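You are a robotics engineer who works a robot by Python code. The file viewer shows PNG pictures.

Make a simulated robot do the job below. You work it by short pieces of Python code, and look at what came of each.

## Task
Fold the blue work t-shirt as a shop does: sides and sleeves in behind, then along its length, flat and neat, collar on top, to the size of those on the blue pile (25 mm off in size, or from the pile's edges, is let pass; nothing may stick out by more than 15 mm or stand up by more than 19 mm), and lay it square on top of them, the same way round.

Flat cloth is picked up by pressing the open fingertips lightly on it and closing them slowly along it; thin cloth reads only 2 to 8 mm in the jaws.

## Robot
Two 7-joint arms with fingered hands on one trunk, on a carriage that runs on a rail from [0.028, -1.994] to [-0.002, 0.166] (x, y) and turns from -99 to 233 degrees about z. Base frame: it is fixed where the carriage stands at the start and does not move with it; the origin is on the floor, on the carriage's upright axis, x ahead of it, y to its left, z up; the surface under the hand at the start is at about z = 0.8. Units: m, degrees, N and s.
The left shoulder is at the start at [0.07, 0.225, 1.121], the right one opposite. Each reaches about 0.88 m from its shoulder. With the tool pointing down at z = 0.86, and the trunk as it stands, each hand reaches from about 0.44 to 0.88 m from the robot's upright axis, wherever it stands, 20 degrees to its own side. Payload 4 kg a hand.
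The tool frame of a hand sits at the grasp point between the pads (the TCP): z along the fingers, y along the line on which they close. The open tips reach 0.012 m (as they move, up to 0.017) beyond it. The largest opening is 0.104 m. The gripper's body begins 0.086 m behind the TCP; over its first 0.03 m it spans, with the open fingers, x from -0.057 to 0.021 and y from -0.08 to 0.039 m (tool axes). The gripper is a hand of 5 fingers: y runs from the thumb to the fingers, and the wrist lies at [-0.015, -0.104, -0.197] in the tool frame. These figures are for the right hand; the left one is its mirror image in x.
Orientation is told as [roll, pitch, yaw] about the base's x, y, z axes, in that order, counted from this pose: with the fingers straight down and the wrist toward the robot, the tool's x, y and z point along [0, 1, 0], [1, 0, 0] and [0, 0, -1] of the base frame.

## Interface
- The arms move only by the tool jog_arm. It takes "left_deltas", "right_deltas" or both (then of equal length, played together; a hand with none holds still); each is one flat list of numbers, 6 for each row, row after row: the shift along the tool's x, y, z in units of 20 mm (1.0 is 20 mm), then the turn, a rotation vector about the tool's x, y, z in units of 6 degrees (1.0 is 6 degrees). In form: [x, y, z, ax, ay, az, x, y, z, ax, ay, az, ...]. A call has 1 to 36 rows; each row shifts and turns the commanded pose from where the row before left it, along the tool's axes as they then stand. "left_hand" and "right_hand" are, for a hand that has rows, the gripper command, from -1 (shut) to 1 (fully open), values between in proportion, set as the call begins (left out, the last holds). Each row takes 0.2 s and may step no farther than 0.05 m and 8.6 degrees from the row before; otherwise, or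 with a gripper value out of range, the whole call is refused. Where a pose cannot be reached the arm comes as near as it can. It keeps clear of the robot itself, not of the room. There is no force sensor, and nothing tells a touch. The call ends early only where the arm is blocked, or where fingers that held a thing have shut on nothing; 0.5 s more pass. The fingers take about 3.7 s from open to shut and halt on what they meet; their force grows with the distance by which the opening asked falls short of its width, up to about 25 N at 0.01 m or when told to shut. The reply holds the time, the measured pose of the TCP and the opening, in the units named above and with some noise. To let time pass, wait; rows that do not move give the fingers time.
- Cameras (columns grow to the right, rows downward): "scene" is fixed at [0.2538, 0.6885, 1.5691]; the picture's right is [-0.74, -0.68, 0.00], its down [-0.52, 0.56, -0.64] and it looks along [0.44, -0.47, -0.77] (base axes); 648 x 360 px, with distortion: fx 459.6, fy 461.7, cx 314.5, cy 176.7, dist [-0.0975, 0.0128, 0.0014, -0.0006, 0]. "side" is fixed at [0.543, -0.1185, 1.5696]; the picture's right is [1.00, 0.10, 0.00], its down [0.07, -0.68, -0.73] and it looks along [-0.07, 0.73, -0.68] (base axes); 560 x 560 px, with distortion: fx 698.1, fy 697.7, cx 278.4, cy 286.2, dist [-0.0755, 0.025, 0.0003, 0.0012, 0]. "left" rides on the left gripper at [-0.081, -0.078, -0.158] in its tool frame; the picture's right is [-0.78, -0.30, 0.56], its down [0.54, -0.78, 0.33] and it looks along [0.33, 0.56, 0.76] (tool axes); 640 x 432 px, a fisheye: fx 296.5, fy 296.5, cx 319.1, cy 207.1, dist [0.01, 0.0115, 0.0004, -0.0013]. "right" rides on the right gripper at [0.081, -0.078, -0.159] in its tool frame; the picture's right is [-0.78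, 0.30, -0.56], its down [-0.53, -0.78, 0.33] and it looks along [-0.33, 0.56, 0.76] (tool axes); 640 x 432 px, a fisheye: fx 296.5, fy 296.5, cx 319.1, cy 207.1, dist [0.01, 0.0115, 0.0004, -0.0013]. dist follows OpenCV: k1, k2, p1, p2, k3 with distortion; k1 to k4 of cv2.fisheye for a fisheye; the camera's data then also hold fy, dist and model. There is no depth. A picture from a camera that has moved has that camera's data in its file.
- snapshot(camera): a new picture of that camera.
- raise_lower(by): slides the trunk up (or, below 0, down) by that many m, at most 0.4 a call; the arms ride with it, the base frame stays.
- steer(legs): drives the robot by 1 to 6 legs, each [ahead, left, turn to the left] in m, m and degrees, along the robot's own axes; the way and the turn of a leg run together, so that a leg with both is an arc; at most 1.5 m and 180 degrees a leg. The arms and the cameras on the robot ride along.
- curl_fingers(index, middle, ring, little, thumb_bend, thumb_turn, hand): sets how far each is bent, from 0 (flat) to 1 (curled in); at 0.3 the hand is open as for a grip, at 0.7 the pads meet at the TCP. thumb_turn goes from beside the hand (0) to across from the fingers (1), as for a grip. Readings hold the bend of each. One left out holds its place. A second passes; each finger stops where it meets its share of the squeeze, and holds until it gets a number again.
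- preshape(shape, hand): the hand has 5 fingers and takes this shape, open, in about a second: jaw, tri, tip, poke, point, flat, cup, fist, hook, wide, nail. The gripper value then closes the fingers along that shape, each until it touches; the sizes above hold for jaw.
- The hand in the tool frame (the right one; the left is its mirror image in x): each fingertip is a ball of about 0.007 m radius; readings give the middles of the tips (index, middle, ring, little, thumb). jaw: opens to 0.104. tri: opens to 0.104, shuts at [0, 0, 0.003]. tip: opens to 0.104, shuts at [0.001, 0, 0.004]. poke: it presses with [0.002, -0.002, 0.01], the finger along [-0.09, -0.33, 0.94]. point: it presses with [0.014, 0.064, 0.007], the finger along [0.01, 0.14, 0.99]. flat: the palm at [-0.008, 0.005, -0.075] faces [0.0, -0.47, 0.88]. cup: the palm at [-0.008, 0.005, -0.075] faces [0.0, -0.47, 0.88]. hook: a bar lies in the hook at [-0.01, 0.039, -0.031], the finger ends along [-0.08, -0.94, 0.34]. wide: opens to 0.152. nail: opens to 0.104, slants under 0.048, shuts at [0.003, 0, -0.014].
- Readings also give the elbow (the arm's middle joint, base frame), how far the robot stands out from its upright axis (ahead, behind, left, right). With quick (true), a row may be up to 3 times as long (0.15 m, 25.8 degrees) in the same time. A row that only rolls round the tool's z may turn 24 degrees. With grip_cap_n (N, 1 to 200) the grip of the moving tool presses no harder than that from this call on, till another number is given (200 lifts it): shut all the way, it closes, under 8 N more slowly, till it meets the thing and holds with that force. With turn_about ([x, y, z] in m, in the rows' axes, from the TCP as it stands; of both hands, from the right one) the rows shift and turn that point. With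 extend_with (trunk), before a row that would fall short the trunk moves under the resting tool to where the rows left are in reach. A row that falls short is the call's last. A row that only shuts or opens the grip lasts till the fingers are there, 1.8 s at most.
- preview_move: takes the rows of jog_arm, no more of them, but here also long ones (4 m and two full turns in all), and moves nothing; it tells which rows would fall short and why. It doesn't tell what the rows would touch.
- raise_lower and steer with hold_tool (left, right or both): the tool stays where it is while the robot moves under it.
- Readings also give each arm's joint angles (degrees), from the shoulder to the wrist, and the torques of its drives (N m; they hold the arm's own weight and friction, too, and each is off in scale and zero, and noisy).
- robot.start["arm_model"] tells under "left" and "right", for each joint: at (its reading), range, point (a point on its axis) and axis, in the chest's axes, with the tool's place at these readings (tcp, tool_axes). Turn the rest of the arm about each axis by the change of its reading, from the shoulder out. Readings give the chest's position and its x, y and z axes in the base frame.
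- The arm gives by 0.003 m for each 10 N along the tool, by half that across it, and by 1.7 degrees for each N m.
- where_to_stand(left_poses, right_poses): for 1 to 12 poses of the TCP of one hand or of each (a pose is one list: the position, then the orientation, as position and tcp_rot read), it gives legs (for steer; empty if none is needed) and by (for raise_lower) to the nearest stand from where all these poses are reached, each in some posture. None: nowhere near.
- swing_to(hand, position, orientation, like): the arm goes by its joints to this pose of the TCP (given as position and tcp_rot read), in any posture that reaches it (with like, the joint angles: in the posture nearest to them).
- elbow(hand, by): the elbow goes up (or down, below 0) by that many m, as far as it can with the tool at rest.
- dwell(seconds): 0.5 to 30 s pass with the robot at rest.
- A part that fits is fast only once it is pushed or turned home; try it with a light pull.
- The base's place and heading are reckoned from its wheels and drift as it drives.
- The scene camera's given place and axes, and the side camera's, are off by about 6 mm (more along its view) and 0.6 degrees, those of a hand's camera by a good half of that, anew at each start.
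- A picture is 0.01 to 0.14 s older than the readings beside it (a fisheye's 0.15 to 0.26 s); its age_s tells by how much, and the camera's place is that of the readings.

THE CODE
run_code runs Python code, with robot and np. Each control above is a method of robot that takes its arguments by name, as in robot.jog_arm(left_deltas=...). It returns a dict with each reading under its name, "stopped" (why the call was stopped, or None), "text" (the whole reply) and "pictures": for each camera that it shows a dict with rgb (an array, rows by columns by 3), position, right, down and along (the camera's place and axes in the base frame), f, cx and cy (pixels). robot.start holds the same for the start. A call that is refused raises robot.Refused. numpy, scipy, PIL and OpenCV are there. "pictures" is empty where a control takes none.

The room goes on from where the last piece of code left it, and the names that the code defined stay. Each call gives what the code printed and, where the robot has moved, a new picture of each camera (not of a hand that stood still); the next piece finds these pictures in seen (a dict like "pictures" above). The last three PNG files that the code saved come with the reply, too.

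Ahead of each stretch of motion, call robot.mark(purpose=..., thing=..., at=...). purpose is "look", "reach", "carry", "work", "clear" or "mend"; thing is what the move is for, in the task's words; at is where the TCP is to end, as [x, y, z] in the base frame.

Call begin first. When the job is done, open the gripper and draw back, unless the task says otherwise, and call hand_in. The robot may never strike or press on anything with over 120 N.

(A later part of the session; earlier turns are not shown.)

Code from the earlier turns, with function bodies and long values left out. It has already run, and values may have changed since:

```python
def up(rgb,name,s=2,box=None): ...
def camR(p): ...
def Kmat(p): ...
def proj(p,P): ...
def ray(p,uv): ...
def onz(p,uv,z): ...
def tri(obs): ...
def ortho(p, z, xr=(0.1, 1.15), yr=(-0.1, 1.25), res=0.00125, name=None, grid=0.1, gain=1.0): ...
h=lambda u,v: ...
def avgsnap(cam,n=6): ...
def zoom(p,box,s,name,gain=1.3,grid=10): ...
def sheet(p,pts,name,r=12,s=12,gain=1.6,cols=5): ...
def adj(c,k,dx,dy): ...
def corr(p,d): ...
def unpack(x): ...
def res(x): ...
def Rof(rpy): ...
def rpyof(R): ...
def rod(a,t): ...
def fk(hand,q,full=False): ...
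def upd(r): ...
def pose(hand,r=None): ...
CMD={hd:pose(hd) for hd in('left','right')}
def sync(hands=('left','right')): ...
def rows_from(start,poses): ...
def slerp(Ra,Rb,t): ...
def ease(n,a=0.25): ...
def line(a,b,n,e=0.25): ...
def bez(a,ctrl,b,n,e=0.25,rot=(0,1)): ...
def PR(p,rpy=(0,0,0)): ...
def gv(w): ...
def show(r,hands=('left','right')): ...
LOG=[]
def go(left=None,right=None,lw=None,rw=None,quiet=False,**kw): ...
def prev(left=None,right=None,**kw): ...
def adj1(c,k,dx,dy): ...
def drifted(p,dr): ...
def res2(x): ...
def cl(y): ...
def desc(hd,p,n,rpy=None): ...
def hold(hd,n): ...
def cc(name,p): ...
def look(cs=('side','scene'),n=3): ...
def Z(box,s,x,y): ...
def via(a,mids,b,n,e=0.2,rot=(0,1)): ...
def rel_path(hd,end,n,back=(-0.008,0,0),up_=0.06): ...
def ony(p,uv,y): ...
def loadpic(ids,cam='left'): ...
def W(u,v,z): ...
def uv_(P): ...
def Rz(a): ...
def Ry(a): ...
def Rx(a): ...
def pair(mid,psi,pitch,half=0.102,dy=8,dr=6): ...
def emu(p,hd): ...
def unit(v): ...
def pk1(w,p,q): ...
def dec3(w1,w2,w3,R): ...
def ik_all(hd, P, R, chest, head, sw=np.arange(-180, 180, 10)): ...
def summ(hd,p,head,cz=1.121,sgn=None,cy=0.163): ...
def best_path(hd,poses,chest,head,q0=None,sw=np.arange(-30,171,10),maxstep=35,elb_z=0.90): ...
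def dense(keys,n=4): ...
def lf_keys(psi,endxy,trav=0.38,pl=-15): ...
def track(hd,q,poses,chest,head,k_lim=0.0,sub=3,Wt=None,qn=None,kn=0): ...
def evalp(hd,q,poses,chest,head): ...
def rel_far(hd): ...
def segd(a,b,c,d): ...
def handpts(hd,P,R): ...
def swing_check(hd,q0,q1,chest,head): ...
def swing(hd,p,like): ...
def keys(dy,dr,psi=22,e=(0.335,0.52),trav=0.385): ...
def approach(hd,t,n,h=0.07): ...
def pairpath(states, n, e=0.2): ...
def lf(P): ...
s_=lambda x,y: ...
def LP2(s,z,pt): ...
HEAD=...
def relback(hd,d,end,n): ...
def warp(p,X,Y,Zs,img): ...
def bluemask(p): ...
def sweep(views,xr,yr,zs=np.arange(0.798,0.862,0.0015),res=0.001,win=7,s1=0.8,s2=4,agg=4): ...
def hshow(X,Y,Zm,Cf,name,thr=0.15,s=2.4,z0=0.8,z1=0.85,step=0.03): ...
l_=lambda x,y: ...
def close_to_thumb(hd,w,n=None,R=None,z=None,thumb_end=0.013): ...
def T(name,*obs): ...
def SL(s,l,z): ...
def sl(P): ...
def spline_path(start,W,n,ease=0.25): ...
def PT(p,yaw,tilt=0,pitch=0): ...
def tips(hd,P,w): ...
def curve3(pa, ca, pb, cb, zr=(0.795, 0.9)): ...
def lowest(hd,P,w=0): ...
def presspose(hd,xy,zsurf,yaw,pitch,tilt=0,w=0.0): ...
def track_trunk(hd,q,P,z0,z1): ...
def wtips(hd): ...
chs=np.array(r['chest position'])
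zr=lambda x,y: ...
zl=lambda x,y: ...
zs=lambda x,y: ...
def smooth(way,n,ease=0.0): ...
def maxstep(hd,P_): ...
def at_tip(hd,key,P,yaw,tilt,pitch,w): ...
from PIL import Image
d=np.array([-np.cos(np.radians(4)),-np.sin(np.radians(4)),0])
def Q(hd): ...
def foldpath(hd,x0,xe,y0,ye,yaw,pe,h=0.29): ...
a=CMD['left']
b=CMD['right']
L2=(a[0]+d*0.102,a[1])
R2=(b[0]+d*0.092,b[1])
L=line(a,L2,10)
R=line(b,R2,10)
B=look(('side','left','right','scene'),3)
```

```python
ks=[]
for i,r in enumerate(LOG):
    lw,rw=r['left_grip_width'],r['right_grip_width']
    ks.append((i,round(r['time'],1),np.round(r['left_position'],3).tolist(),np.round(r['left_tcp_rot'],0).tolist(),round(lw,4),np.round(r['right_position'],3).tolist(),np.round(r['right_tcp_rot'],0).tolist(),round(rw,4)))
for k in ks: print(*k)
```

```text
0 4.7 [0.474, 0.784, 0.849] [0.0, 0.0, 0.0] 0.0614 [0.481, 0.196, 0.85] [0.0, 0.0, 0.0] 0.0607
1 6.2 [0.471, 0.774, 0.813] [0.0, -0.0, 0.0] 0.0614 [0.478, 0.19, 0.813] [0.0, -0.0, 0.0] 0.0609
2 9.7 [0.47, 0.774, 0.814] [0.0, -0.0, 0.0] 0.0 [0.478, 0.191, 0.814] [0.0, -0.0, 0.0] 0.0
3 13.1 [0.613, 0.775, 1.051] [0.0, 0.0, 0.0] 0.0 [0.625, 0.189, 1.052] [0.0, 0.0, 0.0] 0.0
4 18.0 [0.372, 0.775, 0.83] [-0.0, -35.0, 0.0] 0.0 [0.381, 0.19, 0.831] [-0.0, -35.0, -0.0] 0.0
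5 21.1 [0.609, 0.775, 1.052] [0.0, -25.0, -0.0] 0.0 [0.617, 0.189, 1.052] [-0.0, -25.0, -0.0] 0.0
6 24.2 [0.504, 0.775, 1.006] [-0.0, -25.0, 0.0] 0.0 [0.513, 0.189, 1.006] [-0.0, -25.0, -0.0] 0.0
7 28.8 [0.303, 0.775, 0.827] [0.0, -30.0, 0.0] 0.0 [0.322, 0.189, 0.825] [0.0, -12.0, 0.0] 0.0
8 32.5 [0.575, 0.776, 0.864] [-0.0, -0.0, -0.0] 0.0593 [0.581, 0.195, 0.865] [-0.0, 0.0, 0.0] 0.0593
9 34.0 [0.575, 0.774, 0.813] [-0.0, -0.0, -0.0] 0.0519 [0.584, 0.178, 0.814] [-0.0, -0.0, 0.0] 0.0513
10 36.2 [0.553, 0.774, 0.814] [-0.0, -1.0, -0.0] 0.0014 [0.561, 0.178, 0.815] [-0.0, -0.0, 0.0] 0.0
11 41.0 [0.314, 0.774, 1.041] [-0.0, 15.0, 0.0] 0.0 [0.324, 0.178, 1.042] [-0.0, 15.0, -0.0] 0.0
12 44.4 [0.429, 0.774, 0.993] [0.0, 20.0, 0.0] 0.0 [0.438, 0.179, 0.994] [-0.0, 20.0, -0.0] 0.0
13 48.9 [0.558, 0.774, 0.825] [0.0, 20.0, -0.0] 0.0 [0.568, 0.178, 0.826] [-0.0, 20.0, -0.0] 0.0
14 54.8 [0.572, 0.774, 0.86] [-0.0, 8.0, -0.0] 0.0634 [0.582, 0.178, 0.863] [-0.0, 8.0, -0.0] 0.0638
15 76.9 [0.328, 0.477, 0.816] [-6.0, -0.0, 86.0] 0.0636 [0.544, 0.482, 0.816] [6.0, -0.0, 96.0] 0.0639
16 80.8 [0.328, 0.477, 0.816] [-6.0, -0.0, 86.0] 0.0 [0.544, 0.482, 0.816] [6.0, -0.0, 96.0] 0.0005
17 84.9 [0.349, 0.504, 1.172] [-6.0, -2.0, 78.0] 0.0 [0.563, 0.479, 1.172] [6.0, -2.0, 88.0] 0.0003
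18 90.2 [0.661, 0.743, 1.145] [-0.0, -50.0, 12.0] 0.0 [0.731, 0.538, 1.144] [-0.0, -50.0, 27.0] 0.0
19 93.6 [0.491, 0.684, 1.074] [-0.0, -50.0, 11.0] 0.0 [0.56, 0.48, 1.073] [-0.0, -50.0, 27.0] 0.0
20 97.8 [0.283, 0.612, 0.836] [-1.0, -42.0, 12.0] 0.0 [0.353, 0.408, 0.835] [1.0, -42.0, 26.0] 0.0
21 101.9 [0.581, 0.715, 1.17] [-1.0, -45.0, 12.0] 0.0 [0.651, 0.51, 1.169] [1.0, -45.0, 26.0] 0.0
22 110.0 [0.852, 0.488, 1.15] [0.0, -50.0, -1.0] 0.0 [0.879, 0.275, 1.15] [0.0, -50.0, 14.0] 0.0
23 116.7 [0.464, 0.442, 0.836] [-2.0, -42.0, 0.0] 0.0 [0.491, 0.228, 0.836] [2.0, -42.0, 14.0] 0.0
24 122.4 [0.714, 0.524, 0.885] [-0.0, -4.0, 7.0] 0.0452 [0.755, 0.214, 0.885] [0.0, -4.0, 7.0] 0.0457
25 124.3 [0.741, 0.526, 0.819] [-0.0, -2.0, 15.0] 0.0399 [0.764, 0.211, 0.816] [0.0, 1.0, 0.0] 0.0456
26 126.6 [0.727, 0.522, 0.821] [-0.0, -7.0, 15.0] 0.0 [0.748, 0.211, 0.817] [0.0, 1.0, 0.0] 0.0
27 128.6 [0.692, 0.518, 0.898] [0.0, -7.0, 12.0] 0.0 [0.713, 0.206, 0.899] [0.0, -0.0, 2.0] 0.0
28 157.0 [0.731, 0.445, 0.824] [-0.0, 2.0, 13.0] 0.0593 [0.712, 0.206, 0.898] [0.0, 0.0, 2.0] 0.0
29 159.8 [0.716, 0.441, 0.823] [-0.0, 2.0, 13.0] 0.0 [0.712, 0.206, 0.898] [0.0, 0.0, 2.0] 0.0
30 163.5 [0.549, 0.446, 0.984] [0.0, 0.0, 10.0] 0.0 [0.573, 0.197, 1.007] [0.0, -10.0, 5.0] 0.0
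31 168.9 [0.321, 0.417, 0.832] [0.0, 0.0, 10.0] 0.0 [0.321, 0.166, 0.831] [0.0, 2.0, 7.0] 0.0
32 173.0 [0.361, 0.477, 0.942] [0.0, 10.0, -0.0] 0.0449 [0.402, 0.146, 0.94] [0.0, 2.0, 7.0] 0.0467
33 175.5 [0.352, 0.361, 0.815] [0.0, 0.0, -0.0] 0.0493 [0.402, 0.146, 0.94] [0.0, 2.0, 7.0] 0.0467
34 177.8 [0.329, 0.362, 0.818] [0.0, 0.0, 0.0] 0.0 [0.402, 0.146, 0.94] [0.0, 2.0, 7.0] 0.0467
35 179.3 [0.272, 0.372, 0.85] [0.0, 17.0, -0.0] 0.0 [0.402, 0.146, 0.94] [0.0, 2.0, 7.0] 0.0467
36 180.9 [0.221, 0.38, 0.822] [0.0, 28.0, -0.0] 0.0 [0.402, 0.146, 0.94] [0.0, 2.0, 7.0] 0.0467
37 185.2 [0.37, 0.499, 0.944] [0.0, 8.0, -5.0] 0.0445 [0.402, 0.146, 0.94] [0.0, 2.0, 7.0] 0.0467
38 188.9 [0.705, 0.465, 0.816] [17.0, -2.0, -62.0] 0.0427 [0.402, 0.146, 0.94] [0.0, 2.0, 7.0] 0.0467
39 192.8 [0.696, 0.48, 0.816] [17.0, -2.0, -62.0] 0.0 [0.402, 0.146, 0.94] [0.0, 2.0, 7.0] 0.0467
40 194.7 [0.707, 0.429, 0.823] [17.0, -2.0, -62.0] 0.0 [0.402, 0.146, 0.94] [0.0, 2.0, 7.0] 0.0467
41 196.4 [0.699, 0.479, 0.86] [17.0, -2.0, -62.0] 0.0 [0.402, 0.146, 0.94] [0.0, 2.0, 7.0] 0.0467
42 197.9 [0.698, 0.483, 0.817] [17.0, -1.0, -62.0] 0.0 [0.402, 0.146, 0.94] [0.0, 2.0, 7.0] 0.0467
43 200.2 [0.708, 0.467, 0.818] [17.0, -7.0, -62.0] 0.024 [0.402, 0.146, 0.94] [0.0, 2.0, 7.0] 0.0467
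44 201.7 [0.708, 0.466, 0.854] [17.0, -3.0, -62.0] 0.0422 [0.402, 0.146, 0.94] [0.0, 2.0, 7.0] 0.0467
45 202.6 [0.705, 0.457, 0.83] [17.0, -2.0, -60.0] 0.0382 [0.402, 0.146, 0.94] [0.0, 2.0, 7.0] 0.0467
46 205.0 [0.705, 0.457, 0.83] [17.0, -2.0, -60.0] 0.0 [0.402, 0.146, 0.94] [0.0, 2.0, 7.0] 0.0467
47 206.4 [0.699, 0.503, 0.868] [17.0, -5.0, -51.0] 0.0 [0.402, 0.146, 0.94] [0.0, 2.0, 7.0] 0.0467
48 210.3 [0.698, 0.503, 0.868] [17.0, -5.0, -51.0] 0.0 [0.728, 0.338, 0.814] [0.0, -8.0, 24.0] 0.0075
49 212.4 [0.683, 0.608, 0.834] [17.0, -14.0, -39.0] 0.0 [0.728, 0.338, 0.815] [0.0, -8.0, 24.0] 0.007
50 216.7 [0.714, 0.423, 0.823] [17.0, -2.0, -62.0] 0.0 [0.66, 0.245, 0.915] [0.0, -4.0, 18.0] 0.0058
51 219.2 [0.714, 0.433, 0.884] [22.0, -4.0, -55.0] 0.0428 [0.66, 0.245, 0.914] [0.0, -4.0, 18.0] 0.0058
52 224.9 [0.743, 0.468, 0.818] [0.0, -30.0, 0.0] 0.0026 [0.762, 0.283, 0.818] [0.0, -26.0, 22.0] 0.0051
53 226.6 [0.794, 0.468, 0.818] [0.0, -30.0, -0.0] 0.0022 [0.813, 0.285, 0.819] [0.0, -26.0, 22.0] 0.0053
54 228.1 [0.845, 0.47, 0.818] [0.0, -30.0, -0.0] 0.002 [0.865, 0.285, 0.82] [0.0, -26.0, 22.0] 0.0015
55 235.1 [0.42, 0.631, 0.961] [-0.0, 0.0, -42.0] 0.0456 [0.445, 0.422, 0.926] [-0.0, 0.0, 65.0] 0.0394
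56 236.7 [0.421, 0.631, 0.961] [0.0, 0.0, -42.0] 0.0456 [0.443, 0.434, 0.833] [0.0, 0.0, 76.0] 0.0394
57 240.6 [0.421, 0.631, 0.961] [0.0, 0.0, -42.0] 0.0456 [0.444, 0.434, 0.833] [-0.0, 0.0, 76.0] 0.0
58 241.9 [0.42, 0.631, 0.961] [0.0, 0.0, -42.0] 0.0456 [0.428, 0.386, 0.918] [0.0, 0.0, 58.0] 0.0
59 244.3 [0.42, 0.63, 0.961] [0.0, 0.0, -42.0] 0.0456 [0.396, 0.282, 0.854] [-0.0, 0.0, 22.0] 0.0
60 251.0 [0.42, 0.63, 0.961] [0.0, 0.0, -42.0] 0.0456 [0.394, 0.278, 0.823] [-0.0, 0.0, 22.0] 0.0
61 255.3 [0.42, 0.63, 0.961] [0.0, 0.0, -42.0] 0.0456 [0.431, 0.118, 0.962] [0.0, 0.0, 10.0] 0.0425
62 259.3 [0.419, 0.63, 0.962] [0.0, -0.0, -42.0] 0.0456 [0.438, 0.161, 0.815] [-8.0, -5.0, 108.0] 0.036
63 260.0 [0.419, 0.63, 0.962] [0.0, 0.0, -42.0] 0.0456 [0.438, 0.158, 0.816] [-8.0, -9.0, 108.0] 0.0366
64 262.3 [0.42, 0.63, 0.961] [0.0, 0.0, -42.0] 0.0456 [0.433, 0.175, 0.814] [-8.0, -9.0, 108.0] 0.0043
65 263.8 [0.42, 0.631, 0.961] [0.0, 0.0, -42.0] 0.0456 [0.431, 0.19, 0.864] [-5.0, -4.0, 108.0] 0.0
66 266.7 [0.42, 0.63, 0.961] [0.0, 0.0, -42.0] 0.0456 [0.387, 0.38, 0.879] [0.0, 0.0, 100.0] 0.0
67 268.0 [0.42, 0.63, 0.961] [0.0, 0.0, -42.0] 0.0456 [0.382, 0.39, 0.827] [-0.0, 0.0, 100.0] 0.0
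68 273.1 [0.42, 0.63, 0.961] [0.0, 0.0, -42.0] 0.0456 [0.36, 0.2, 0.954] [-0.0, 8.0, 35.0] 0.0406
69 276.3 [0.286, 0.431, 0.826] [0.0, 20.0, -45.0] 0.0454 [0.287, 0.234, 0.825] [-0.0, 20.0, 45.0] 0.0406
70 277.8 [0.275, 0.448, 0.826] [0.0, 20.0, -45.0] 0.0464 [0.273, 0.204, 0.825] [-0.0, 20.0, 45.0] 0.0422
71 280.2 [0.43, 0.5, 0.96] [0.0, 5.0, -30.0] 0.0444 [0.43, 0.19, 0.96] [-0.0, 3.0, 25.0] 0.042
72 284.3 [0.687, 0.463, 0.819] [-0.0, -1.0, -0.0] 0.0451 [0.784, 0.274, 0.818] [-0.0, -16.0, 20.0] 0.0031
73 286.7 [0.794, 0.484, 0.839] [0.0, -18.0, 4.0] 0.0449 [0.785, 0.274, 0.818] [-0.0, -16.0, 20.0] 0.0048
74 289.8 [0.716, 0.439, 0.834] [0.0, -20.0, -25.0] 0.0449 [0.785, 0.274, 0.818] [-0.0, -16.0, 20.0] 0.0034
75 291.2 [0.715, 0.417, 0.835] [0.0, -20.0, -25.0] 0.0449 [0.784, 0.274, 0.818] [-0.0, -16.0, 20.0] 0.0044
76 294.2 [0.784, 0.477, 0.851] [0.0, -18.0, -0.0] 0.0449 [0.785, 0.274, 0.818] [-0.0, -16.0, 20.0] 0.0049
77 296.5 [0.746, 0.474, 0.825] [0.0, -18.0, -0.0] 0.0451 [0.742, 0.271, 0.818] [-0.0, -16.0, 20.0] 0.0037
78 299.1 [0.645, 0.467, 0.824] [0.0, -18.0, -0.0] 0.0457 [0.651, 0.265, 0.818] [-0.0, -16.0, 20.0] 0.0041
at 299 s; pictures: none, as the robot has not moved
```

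```python
w=0.046
GL=at_tip('left','thumb',(0.693,0.476,0.8108),6,-6,3.5,w)
GR=at_tip('right','thumb',(0.721,0.275,0.8108),12,6,3.5,w)
print(GL[0],tips('left',GL,w)); print(GR[0],tips('right',GR,w))
cam=lambda hd,P:P[0]+P[1]@np.array([-0.081 if hd=='left' else 0.081,-0.078,-0.158])
a=CMD['left']; b=CMD['right']
L=bez(a,[a[0]+[0.012,0,0.05],GL[0]+[0,0,0.065]],GL,11,rot=(0.1,0.8))
R=bez(b,[b[0]+[0.012,0,0.06],GR[0]+[0,0,0.07]],GR,11,rot=(0.1,0.8))
print([round(np.linalg.norm(cam('left',l)-cam('right',r)),3) for l,r in zip(L,R)])
print(maxstep('left',L),maxstep('right',R),prev(L,R)[:300])
for l,r in zip(L,R): print(tips('left',l,w)['thumb'],tips('left',l,w)['mid'],tips('right',r,w)['thumb'])
```

```text
[0.7249 0.4797 0.8118] {'idx': array([0.7551, 0.4765, 0.8066]), 'mid': array([0.7533, 0.4933, 0.8049]), 'ring': array([0.7526, 0.5106, 0.807 ]), 'lit': array([0.7526, 0.527 , 0.8183]), 'thumb': array([0.693 , 0.476 , 0.8108])}
[0.7525 0.2814 0.8118] {'idx': array([0.7803, 0.2938, 0.8066]), 'mid': array([0.7837, 0.2773, 0.8049]), 'ring': array([0.7884, 0.2606, 0.807 ]), 'lit': array([0.7934, 0.245 , 0.8183]), 'thumb': array([0.721 , 0.275 , 0.8108])}
[np.float64(0.086), np.float64(0.086), np.float64(0.084), np.float64(0.082), np.float64(0.081), np.float64(0.08), np.float64(0.08), np.float64(0.08), np.float64(0.08), np.float64(0.079), np.float64(0.079)]
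(np.float64(0.014641737938205208), np.float64(3.6609254130853954)) (np.float64(0.01761428349863693), np.float64(3.461687205972904)) every row is in reach
[0.616  0.4681 0.8136] [0.6753 0.4791 0.8318] [0.6227 0.2557 0.8099]
[0.6198 0.4684 0.8227] [0.6791 0.4794 0.8407] [0.627  0.2561 0.8209]
[0.6277 0.4687 0.8363] [0.6878 0.4809 0.8505] [0.6367 0.258  0.8366]
[0.6389 0.4696 0.8467] [0.6996 0.483  0.857 ] [0.6502 0.2607 0.8483]
[0.6523 0.4711 0.8527] [0.7133 0.4855 0.8592] [0.6662 0.2638 0.8555]
[0.6663 0.4728 0.8534] [0.7273 0.4881 0.856 ] [0.6831 0.2672 0.8573]
[0.6787 0.4742 0.8482] [0.7395 0.4905 0.8469] [0.6991 0.2706 0.8533]
[0.6873 0.4752 0.8385] [0.7477 0.4923 0.8332] [0.7117 0.2733 0.8433]
[0.6918 0.4758 0.8249] [0.752  0.4931 0.819 ] [0.719  0.2747 0.8277]
[0.6929 0.476  0.8152] [0.7532 0.4932 0.8093] [0.7208 0.275  0.8161]
[0.693  0.476  0.8108] [0.7533 0.4933 0.8049] [0.721  0.275  0.8108]
at 299 s; pictures: scene, side
```

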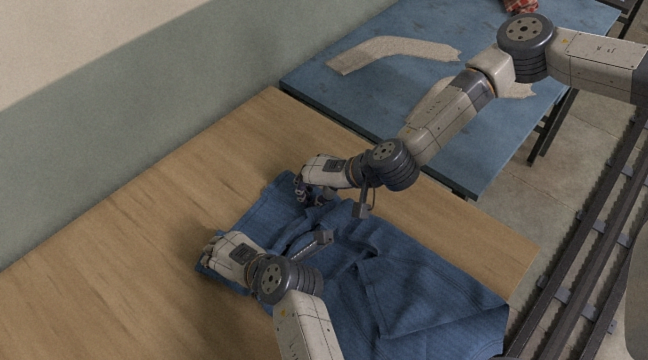

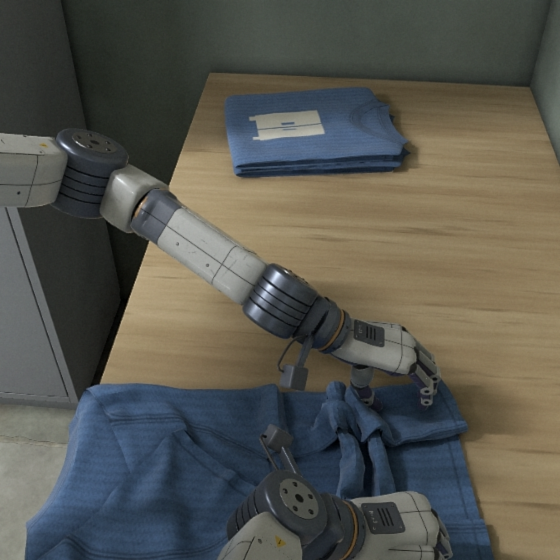

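```python
L=bez(a,[a[0]+[0.015,0,0.035],GL[0]+[0,0,0.06]],GL,11,rot=(0.1,0.8))
R=bez(b,[b[0]+[0.025,0,0.045],GR[0]+[0,0,0.06]],GR,11,rot=(0.1,0.8))
print(prev(L,R)[:100])
robot.mark(purpose='reach',thing='hem corners of the blue work t-shirt',at=[float(v) for v in GL[0]])
go(left=L,right=R,lw=w,rw=w)
print(wtips('left'),wtips('right'))
B=look(('side','left','right','scene'),3)
Image.fromarray(np.hstack([np.clip(B[c]['rgb']*1.9,0,255).astype(np.uint8) for c in ('left','right')])).resize((1920,648),Image.LANCZOS).save('hands.png')
zoom(B['side'],(280,340,560,560),4,'z1.png',gain=1.6)
zoom(B['scene'],(150,120,400,320),4,'z3.png',gain=1.8)
```

```text
every row is in reach
t 302.0 stopped None base [-0.0008, 0.1621, 12.4] chest [-0.004, 0.1625, 1.2003]
  left [0.7256 0.4782 0.8147] [-6.1, 3.3, 5.8] err mm [ 0.7 -1.5  2.9] w 0.0457 elbow [0.318, 0.509, 1.087] q [69.3, 10.7, -73.0, 28.3, 67.9, -44.1, 12.9]
  right [0.7533 0.2801 0.8143] [5.7, 3.4, 11.8] err mm [ 0.8 -1.3  2.5] w 0.0462 elbow [0.433, 0.034, 1.109] q [74.8, 2.4, -97.5, 31.7, 70.0, -42.7, 43.6]
[[0.7558 0.4749 0.8095]
 [0.7536 0.4914 0.8073]
 [0.7537 0.5088 0.8097]
 [0.7545 0.5257 0.8204]
 [0.6944 0.4744 0.8137]] [[0.7808 0.2923 0.8089]
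 [0.7841 0.2757 0.8083]
 [0.7892 0.2599 0.8099]
 [0.7951 0.2439 0.8198]
 [0.7227 0.2742 0.814 ]]
at 302 s; pictures: scene, right, left, side, hands.png, z1.png, z3.png
```

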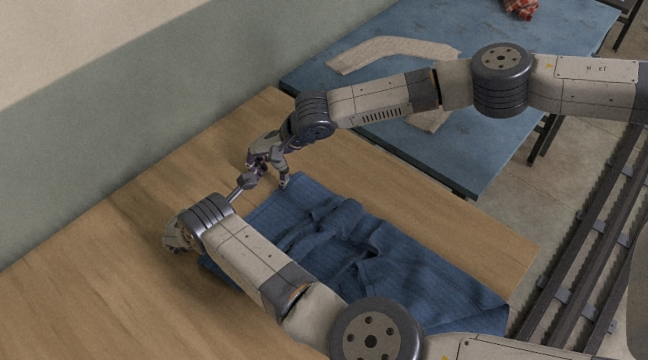

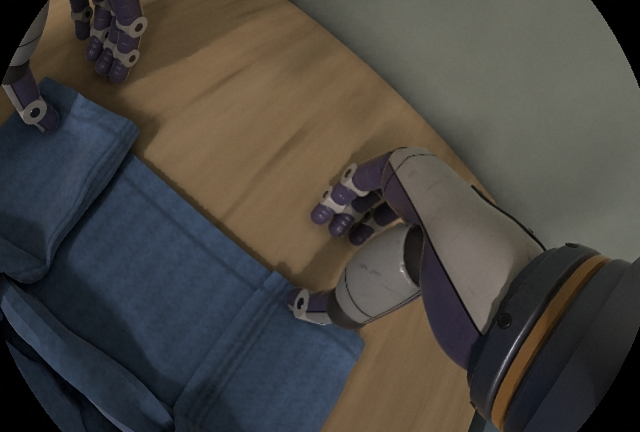

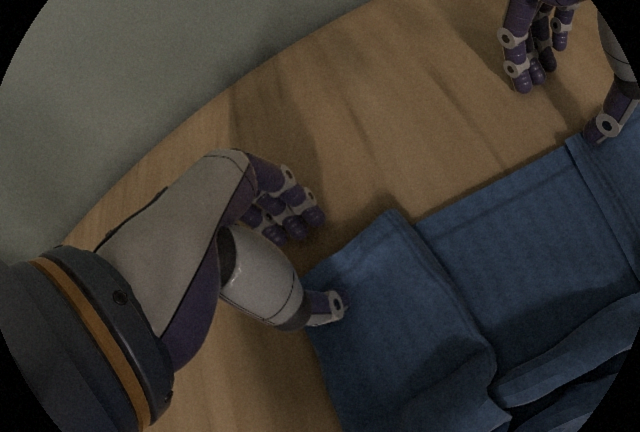

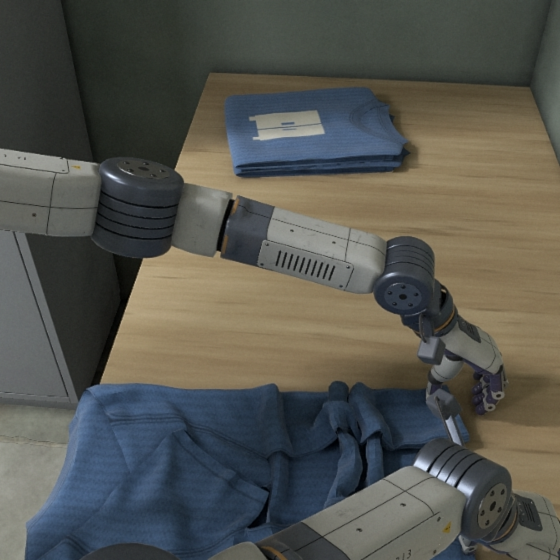

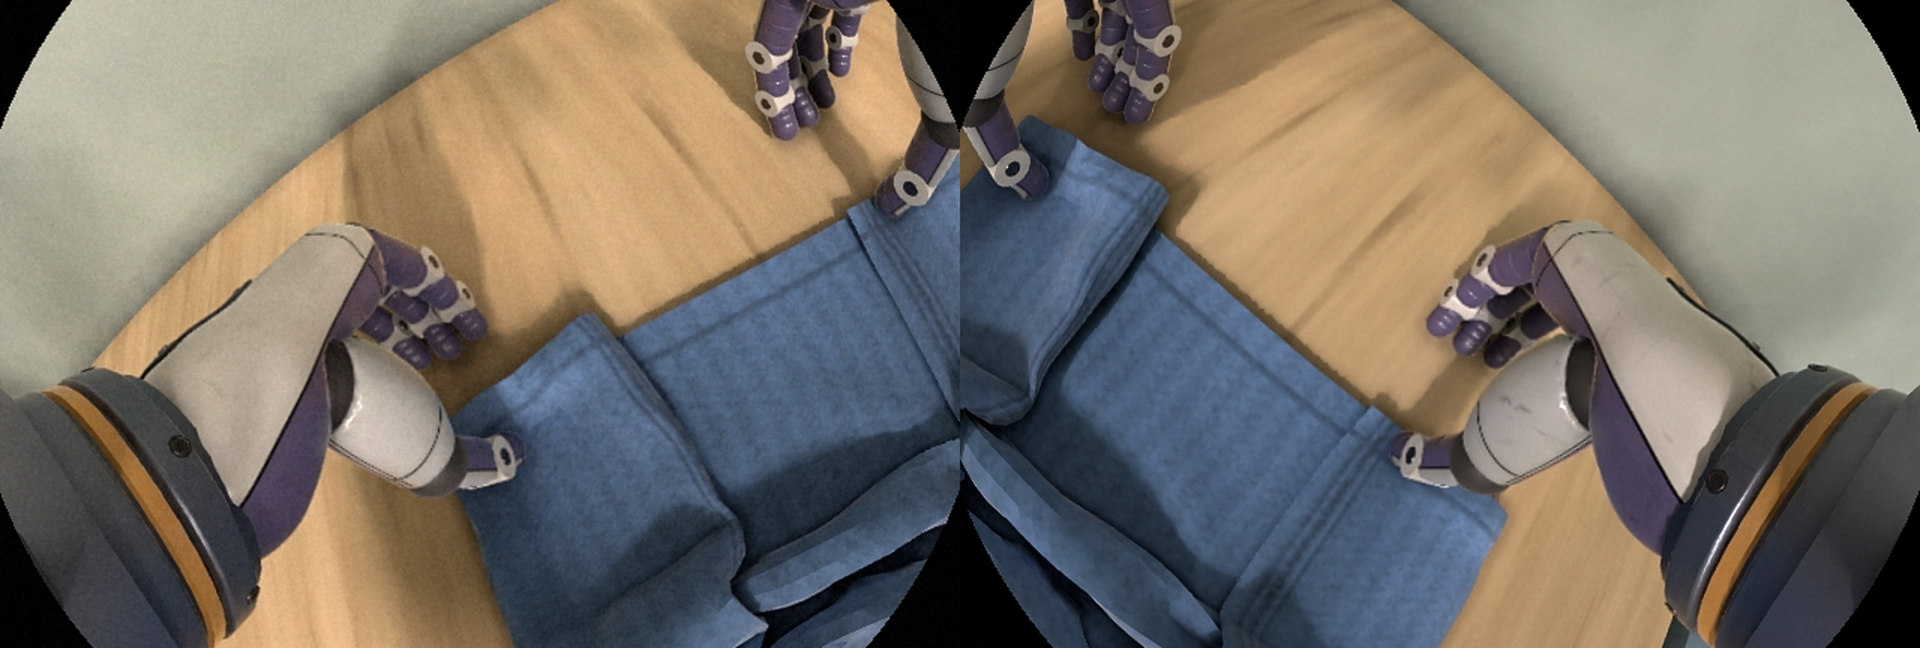

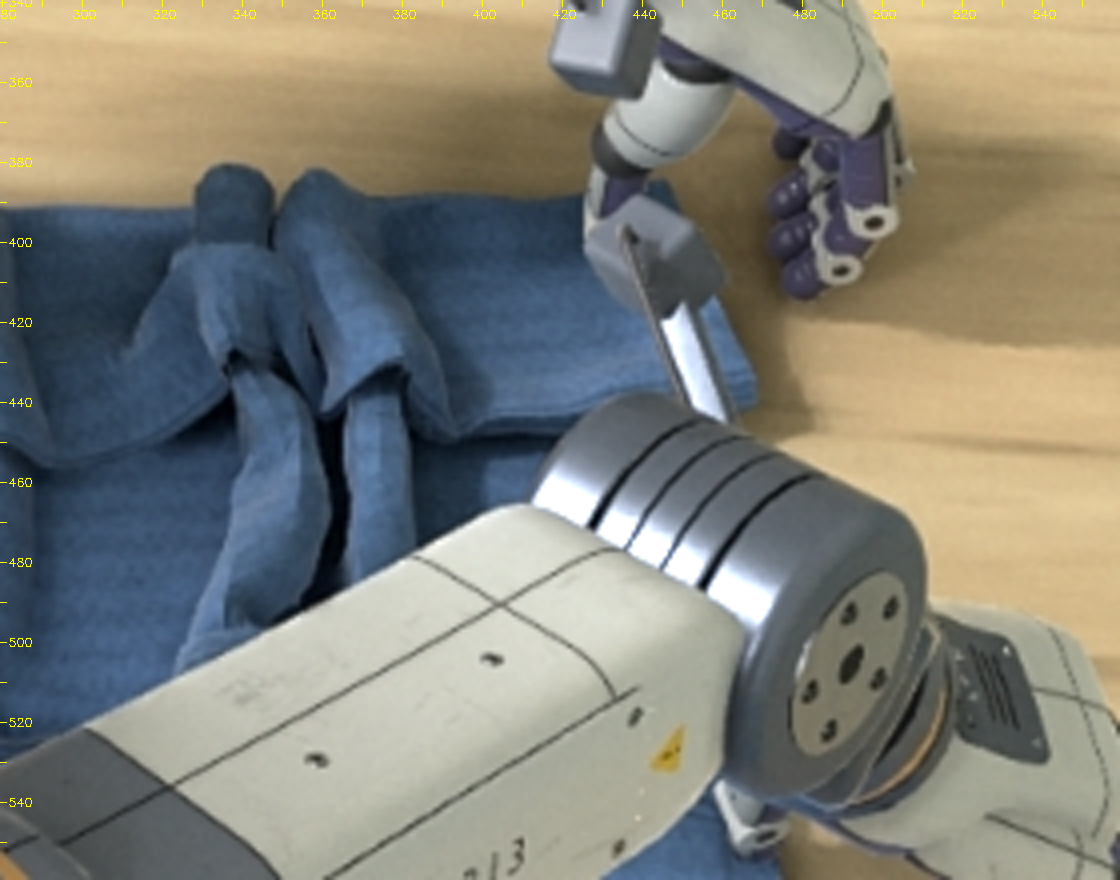

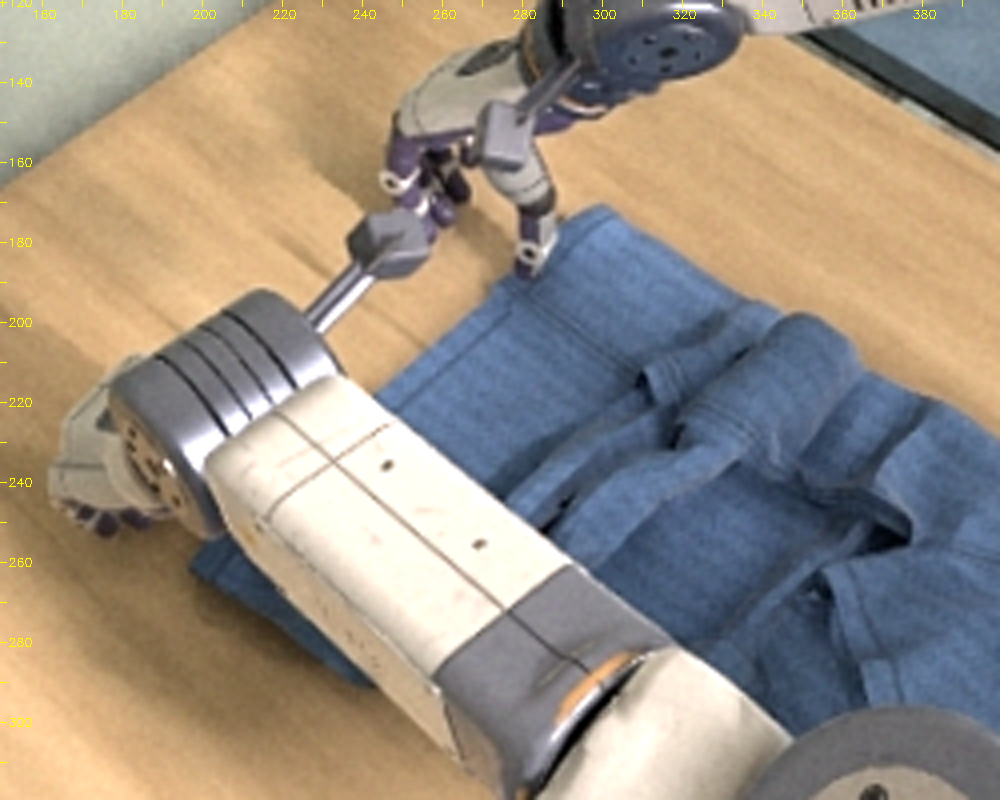

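```python
T('R flap inner corner',('left',(847/1.5,208/1.5)),('right',((1371-960)/1.5,405/1.5)),('scene',(273,191)))
T('R outer corner',('right',((1506-960)/1.5,513/1.5)),('scene',(300,170)))
T('L flap inner corner',('left',(588/1.5,314/1.5)),('right',((1166-960)/1.5,192/1.5)))
T('panel edge at L flap',('left',(621/1.5,336/1.5)),('right',((1157-960)/1.5,230/1.5)))
ortho(B['right'],0.806,(0.62,0.82),(0.18,0.56),0.0004,'o1.png',grid=0.02,gain=2)
ortho(B['left'],0.806,(0.62,0.82),(0.18,0.56),0.0004,'o2.png',grid=0.02,gain=2)
```

```text
R flap inner corner (array([0.73192991, 0.29918392, 0.81065693]), [0.0013, 0.0006, 0.0017])
R outer corner (array([0.73089125, 0.2164241 , 0.80896325]), [0.001, 0.001])
L flap inner corner (array([0.74048256, 0.42727261, 0.81092718]), [0.0009, 0.0009])
panel edge at L flap (array([0.72725093, 0.41816639, 0.80535364]), [0.0009, 0.0009])
at 302 s; pictures: o1.png, o2.png
```

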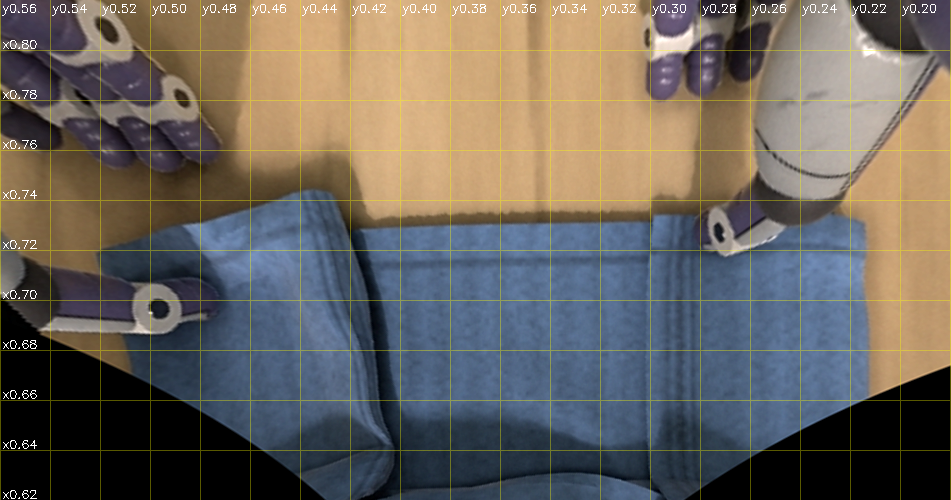

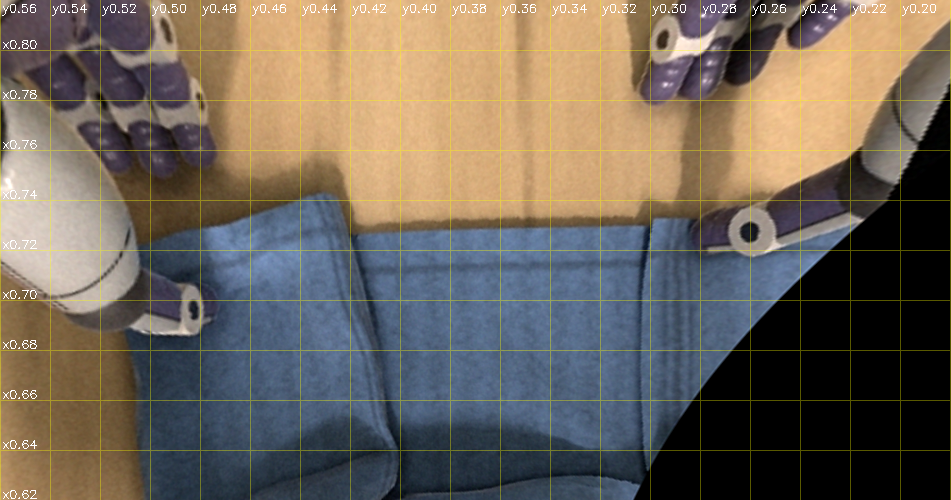

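```python
GR=at_tip('right','thumb',(0.702,0.261,0.8108),6,6,3.5,w)
b=CMD['right']
R=bez(b,[b[0]+[0,0,0.022],GR[0]+[0,0,0.022]],GR,6,rot=(0.15,0.85))
print(prev(None,R)[:100], np.linalg.norm(cam('left',CMD['left'])-cam('right',GR)))
robot.mark(purpose='reach',thing='hem corners of the blue work t-shirt',at=[float(v) for v in GR[0]])
go(right=R)
L=close_to_thumb('left',w,n=10,z=0.8122); R=close_to_thumb('right',w,n=10,z=0.8122)
go(left=L,right=R,lw=0,rw=0)
print(wtips('left'),wtips('right'))
B=look(('side','left','right','scene'),3)
Image.fromarray(np.hstack([np.clip(B[c]['rgb']*1.9,0,255).astype(np.uint8) for c in ('left','right')])).resize((1920,648),Image.LANCZOS).save('hands.png')
zoom(B['right'],(0,40,200,240),5,'z1.png',gain=2.2)
zoom(B['left'],(440,40,640,240),5,'z2.png',gain=2.2)
```

```text
every row is in reach 0.0884241310076663
t 303.7 stopped None base [-0.0008, 0.1621, 12.4] chest [-0.0043, 0.1626, 1.1989]
  right [0.7347 0.2625 0.8146] [5.9, 3.4, 6.0] err mm [ 0.7 -1.5  2.8] w 0.0461 elbow [0.444, -0.0049, 1.121] q [77.5, 9.2, -103.4, 47.0, 63.3, -45.6, 63.0]
t 306.2 stopped None base [-0.0008, 0.1621, 12.4] chest [-0.0038, 0.1625, 1.1989]
  left [0.7089 0.4758 0.8152] [-6.1, 3.4, 5.8] err mm [ 0.9 -2.1  3. ] w 0.0 elbow [0.303, 0.542, 1.084] q [69.0, 16.8, -77.8, 40.4, 66.2, -44.9, 21.9]
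  right [0.7169 0.261  0.8142] [6.0, 3.7, 5.9] err mm [-0.2 -1.2  2. ] w 0.0 elbow [0.446, -0.021, 1.125] q [78.1, 12.0, -104.1, 54.1, 60.1, -47.4, 68.4]
[[0.7144 0.4695 0.8103]
 [0.7101 0.4881 0.8099]
 [0.706  0.5021 0.8117]
 [0.7064 0.52   0.8222]
 [0.7016 0.475  0.8129]] [[0.7203 0.2672 0.8107]
 [0.7203 0.2505 0.8086]
 [0.7197 0.2341 0.8107]
 [0.724  0.2175 0.8215]
 [0.707  0.2599 0.8117]]
at 308 s; pictures: scene, right, left, side, hands.png, z1.png, z2.png
```

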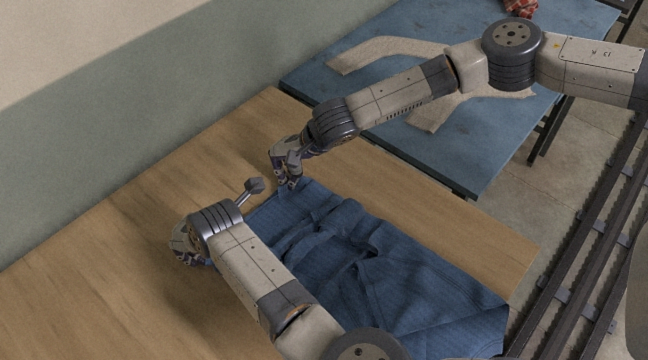

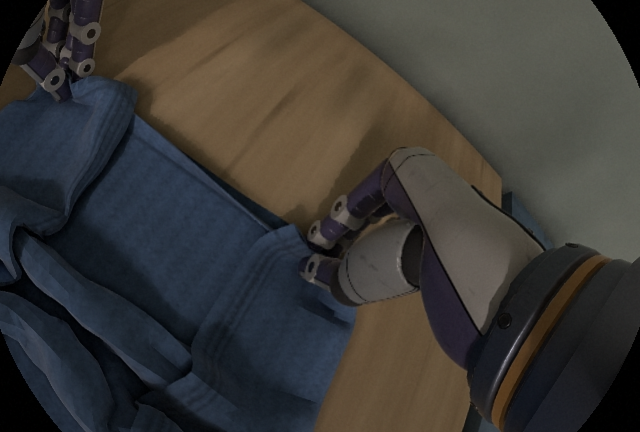

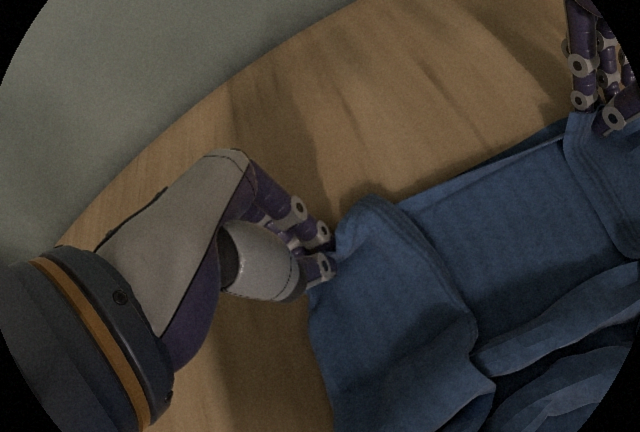

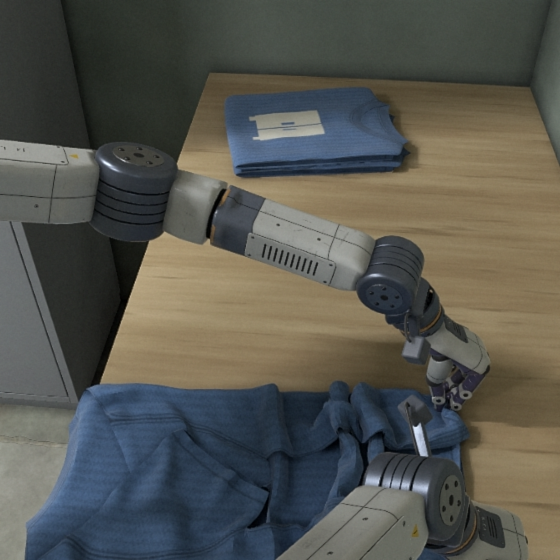

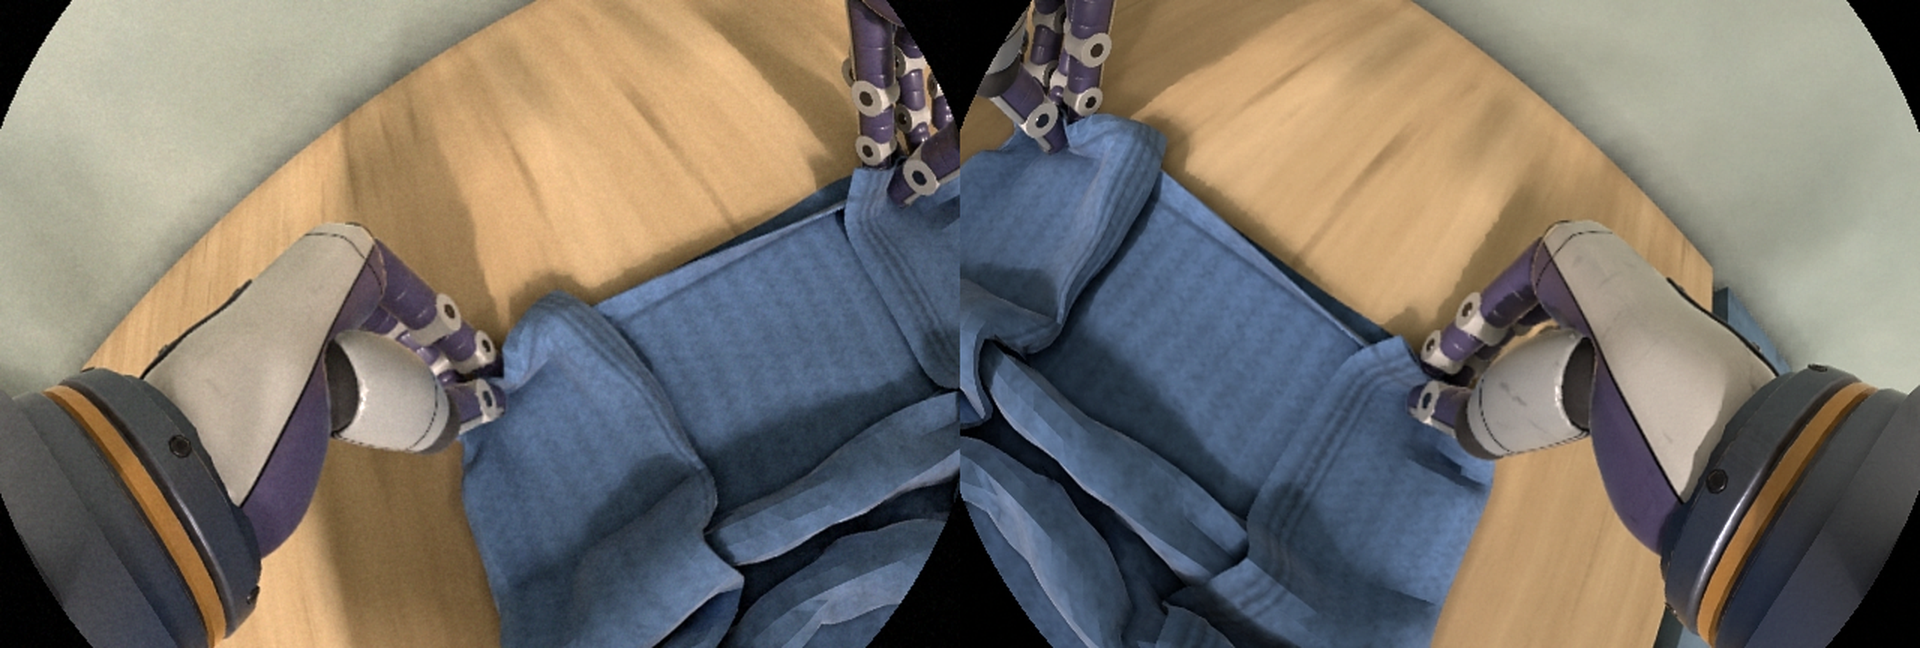

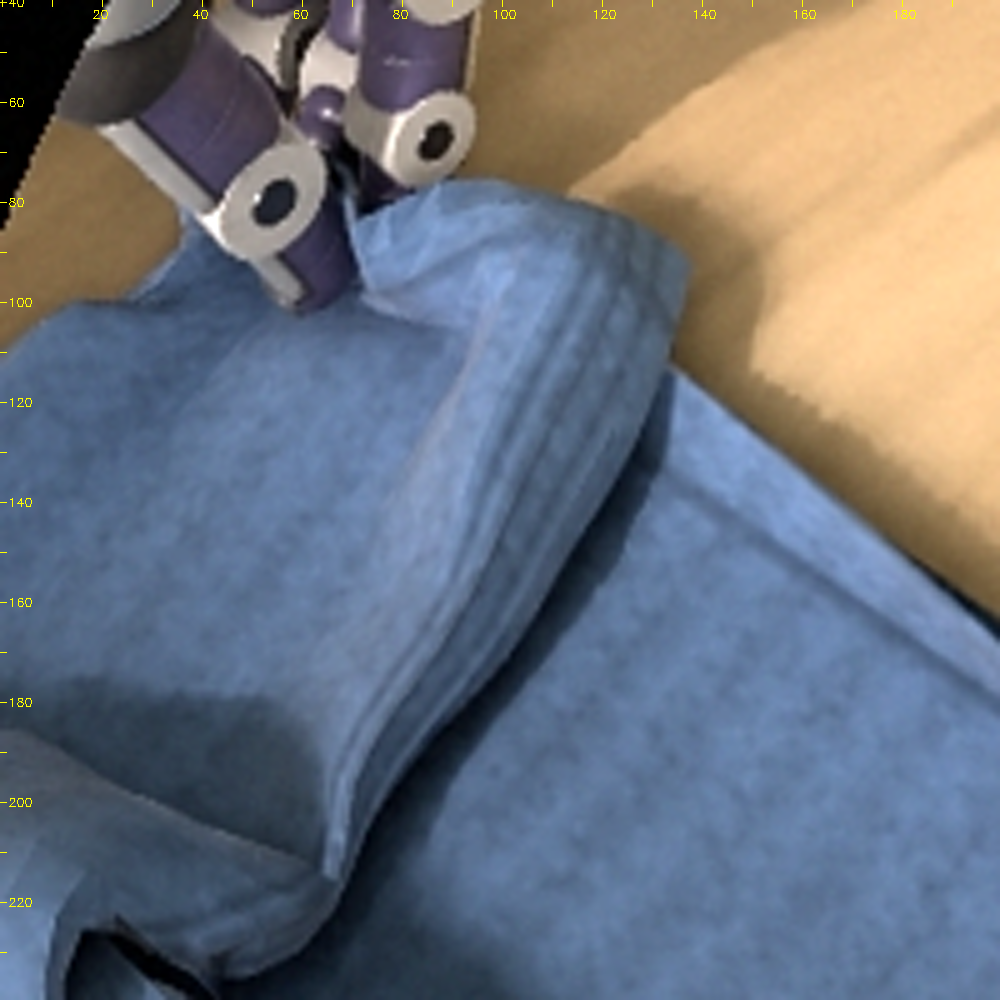

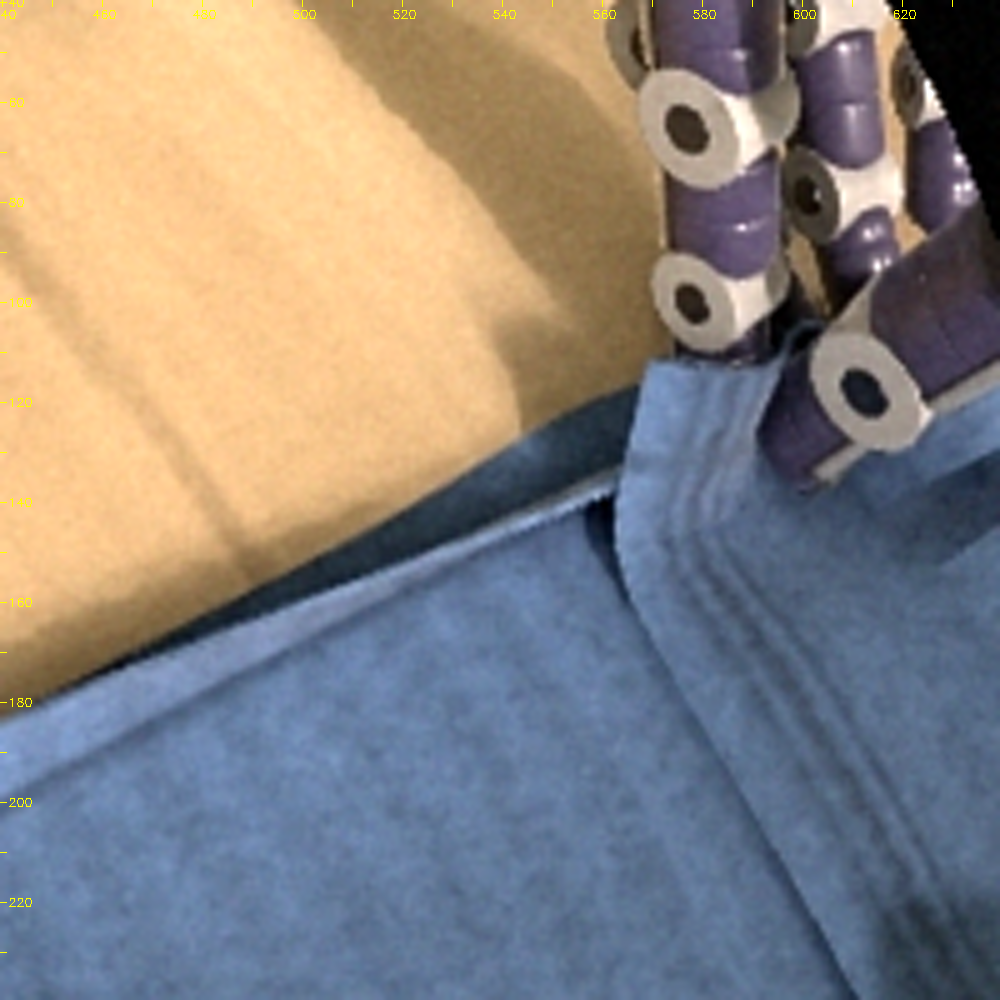

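```python
a=CMD['left']; b=CMD['right']
L=line(a,(a[0]+[0,0,0.06],a[1]),6); R=line(b,(b[0]+[0,0,0.06],b[1]),6)
robot.mark(purpose='work',thing='hem half of the blue work t-shirt (fold along its length)',at=[float(v) for v in L[-1][0]])
go(left=L,right=R)
B=look(('side','left','right','scene'),3)
Image.fromarray(np.hstack([np.clip(B[c]['rgb']*1.9,0,255).astype(np.uint8) for c in ('left','right')])).resize((1920,648),Image.LANCZOS).save('hands.png')
zoom(B['side'],(280,300,560,560),4,'z1.png',gain=1.6)
zoom(B['scene'],(150,120,400,320),4,'z3.png',gain=1.8)
```

```text
t 310.3 stopped None base [-0.0008, 0.1621, 12.4] chest [-0.0026, 0.1629, 1.1995]
  left [0.7076 0.4762 0.8719] [-6.0, 3.5, 5.8] err mm [-0.4 -1.7 -0.3] w 0.0 elbow [0.3, 0.565, 1.108] q [72.8, 20.7, -76.8, 48.9, 65.0, -51.6, 26.0]
  right [0.7181 0.2614 0.8712] [5.9, 3.8, 6.0] err mm [ 1.  -0.8 -1. ] w 0.0 elbow [0.452, -0.035, 1.159] q [83.8, 14.5, -103.2, 60.1, 63.1, -52.3, 68.1]
at 311 s; pictures: scene, right, left, side, hands.png, z1.png, z3.png
```

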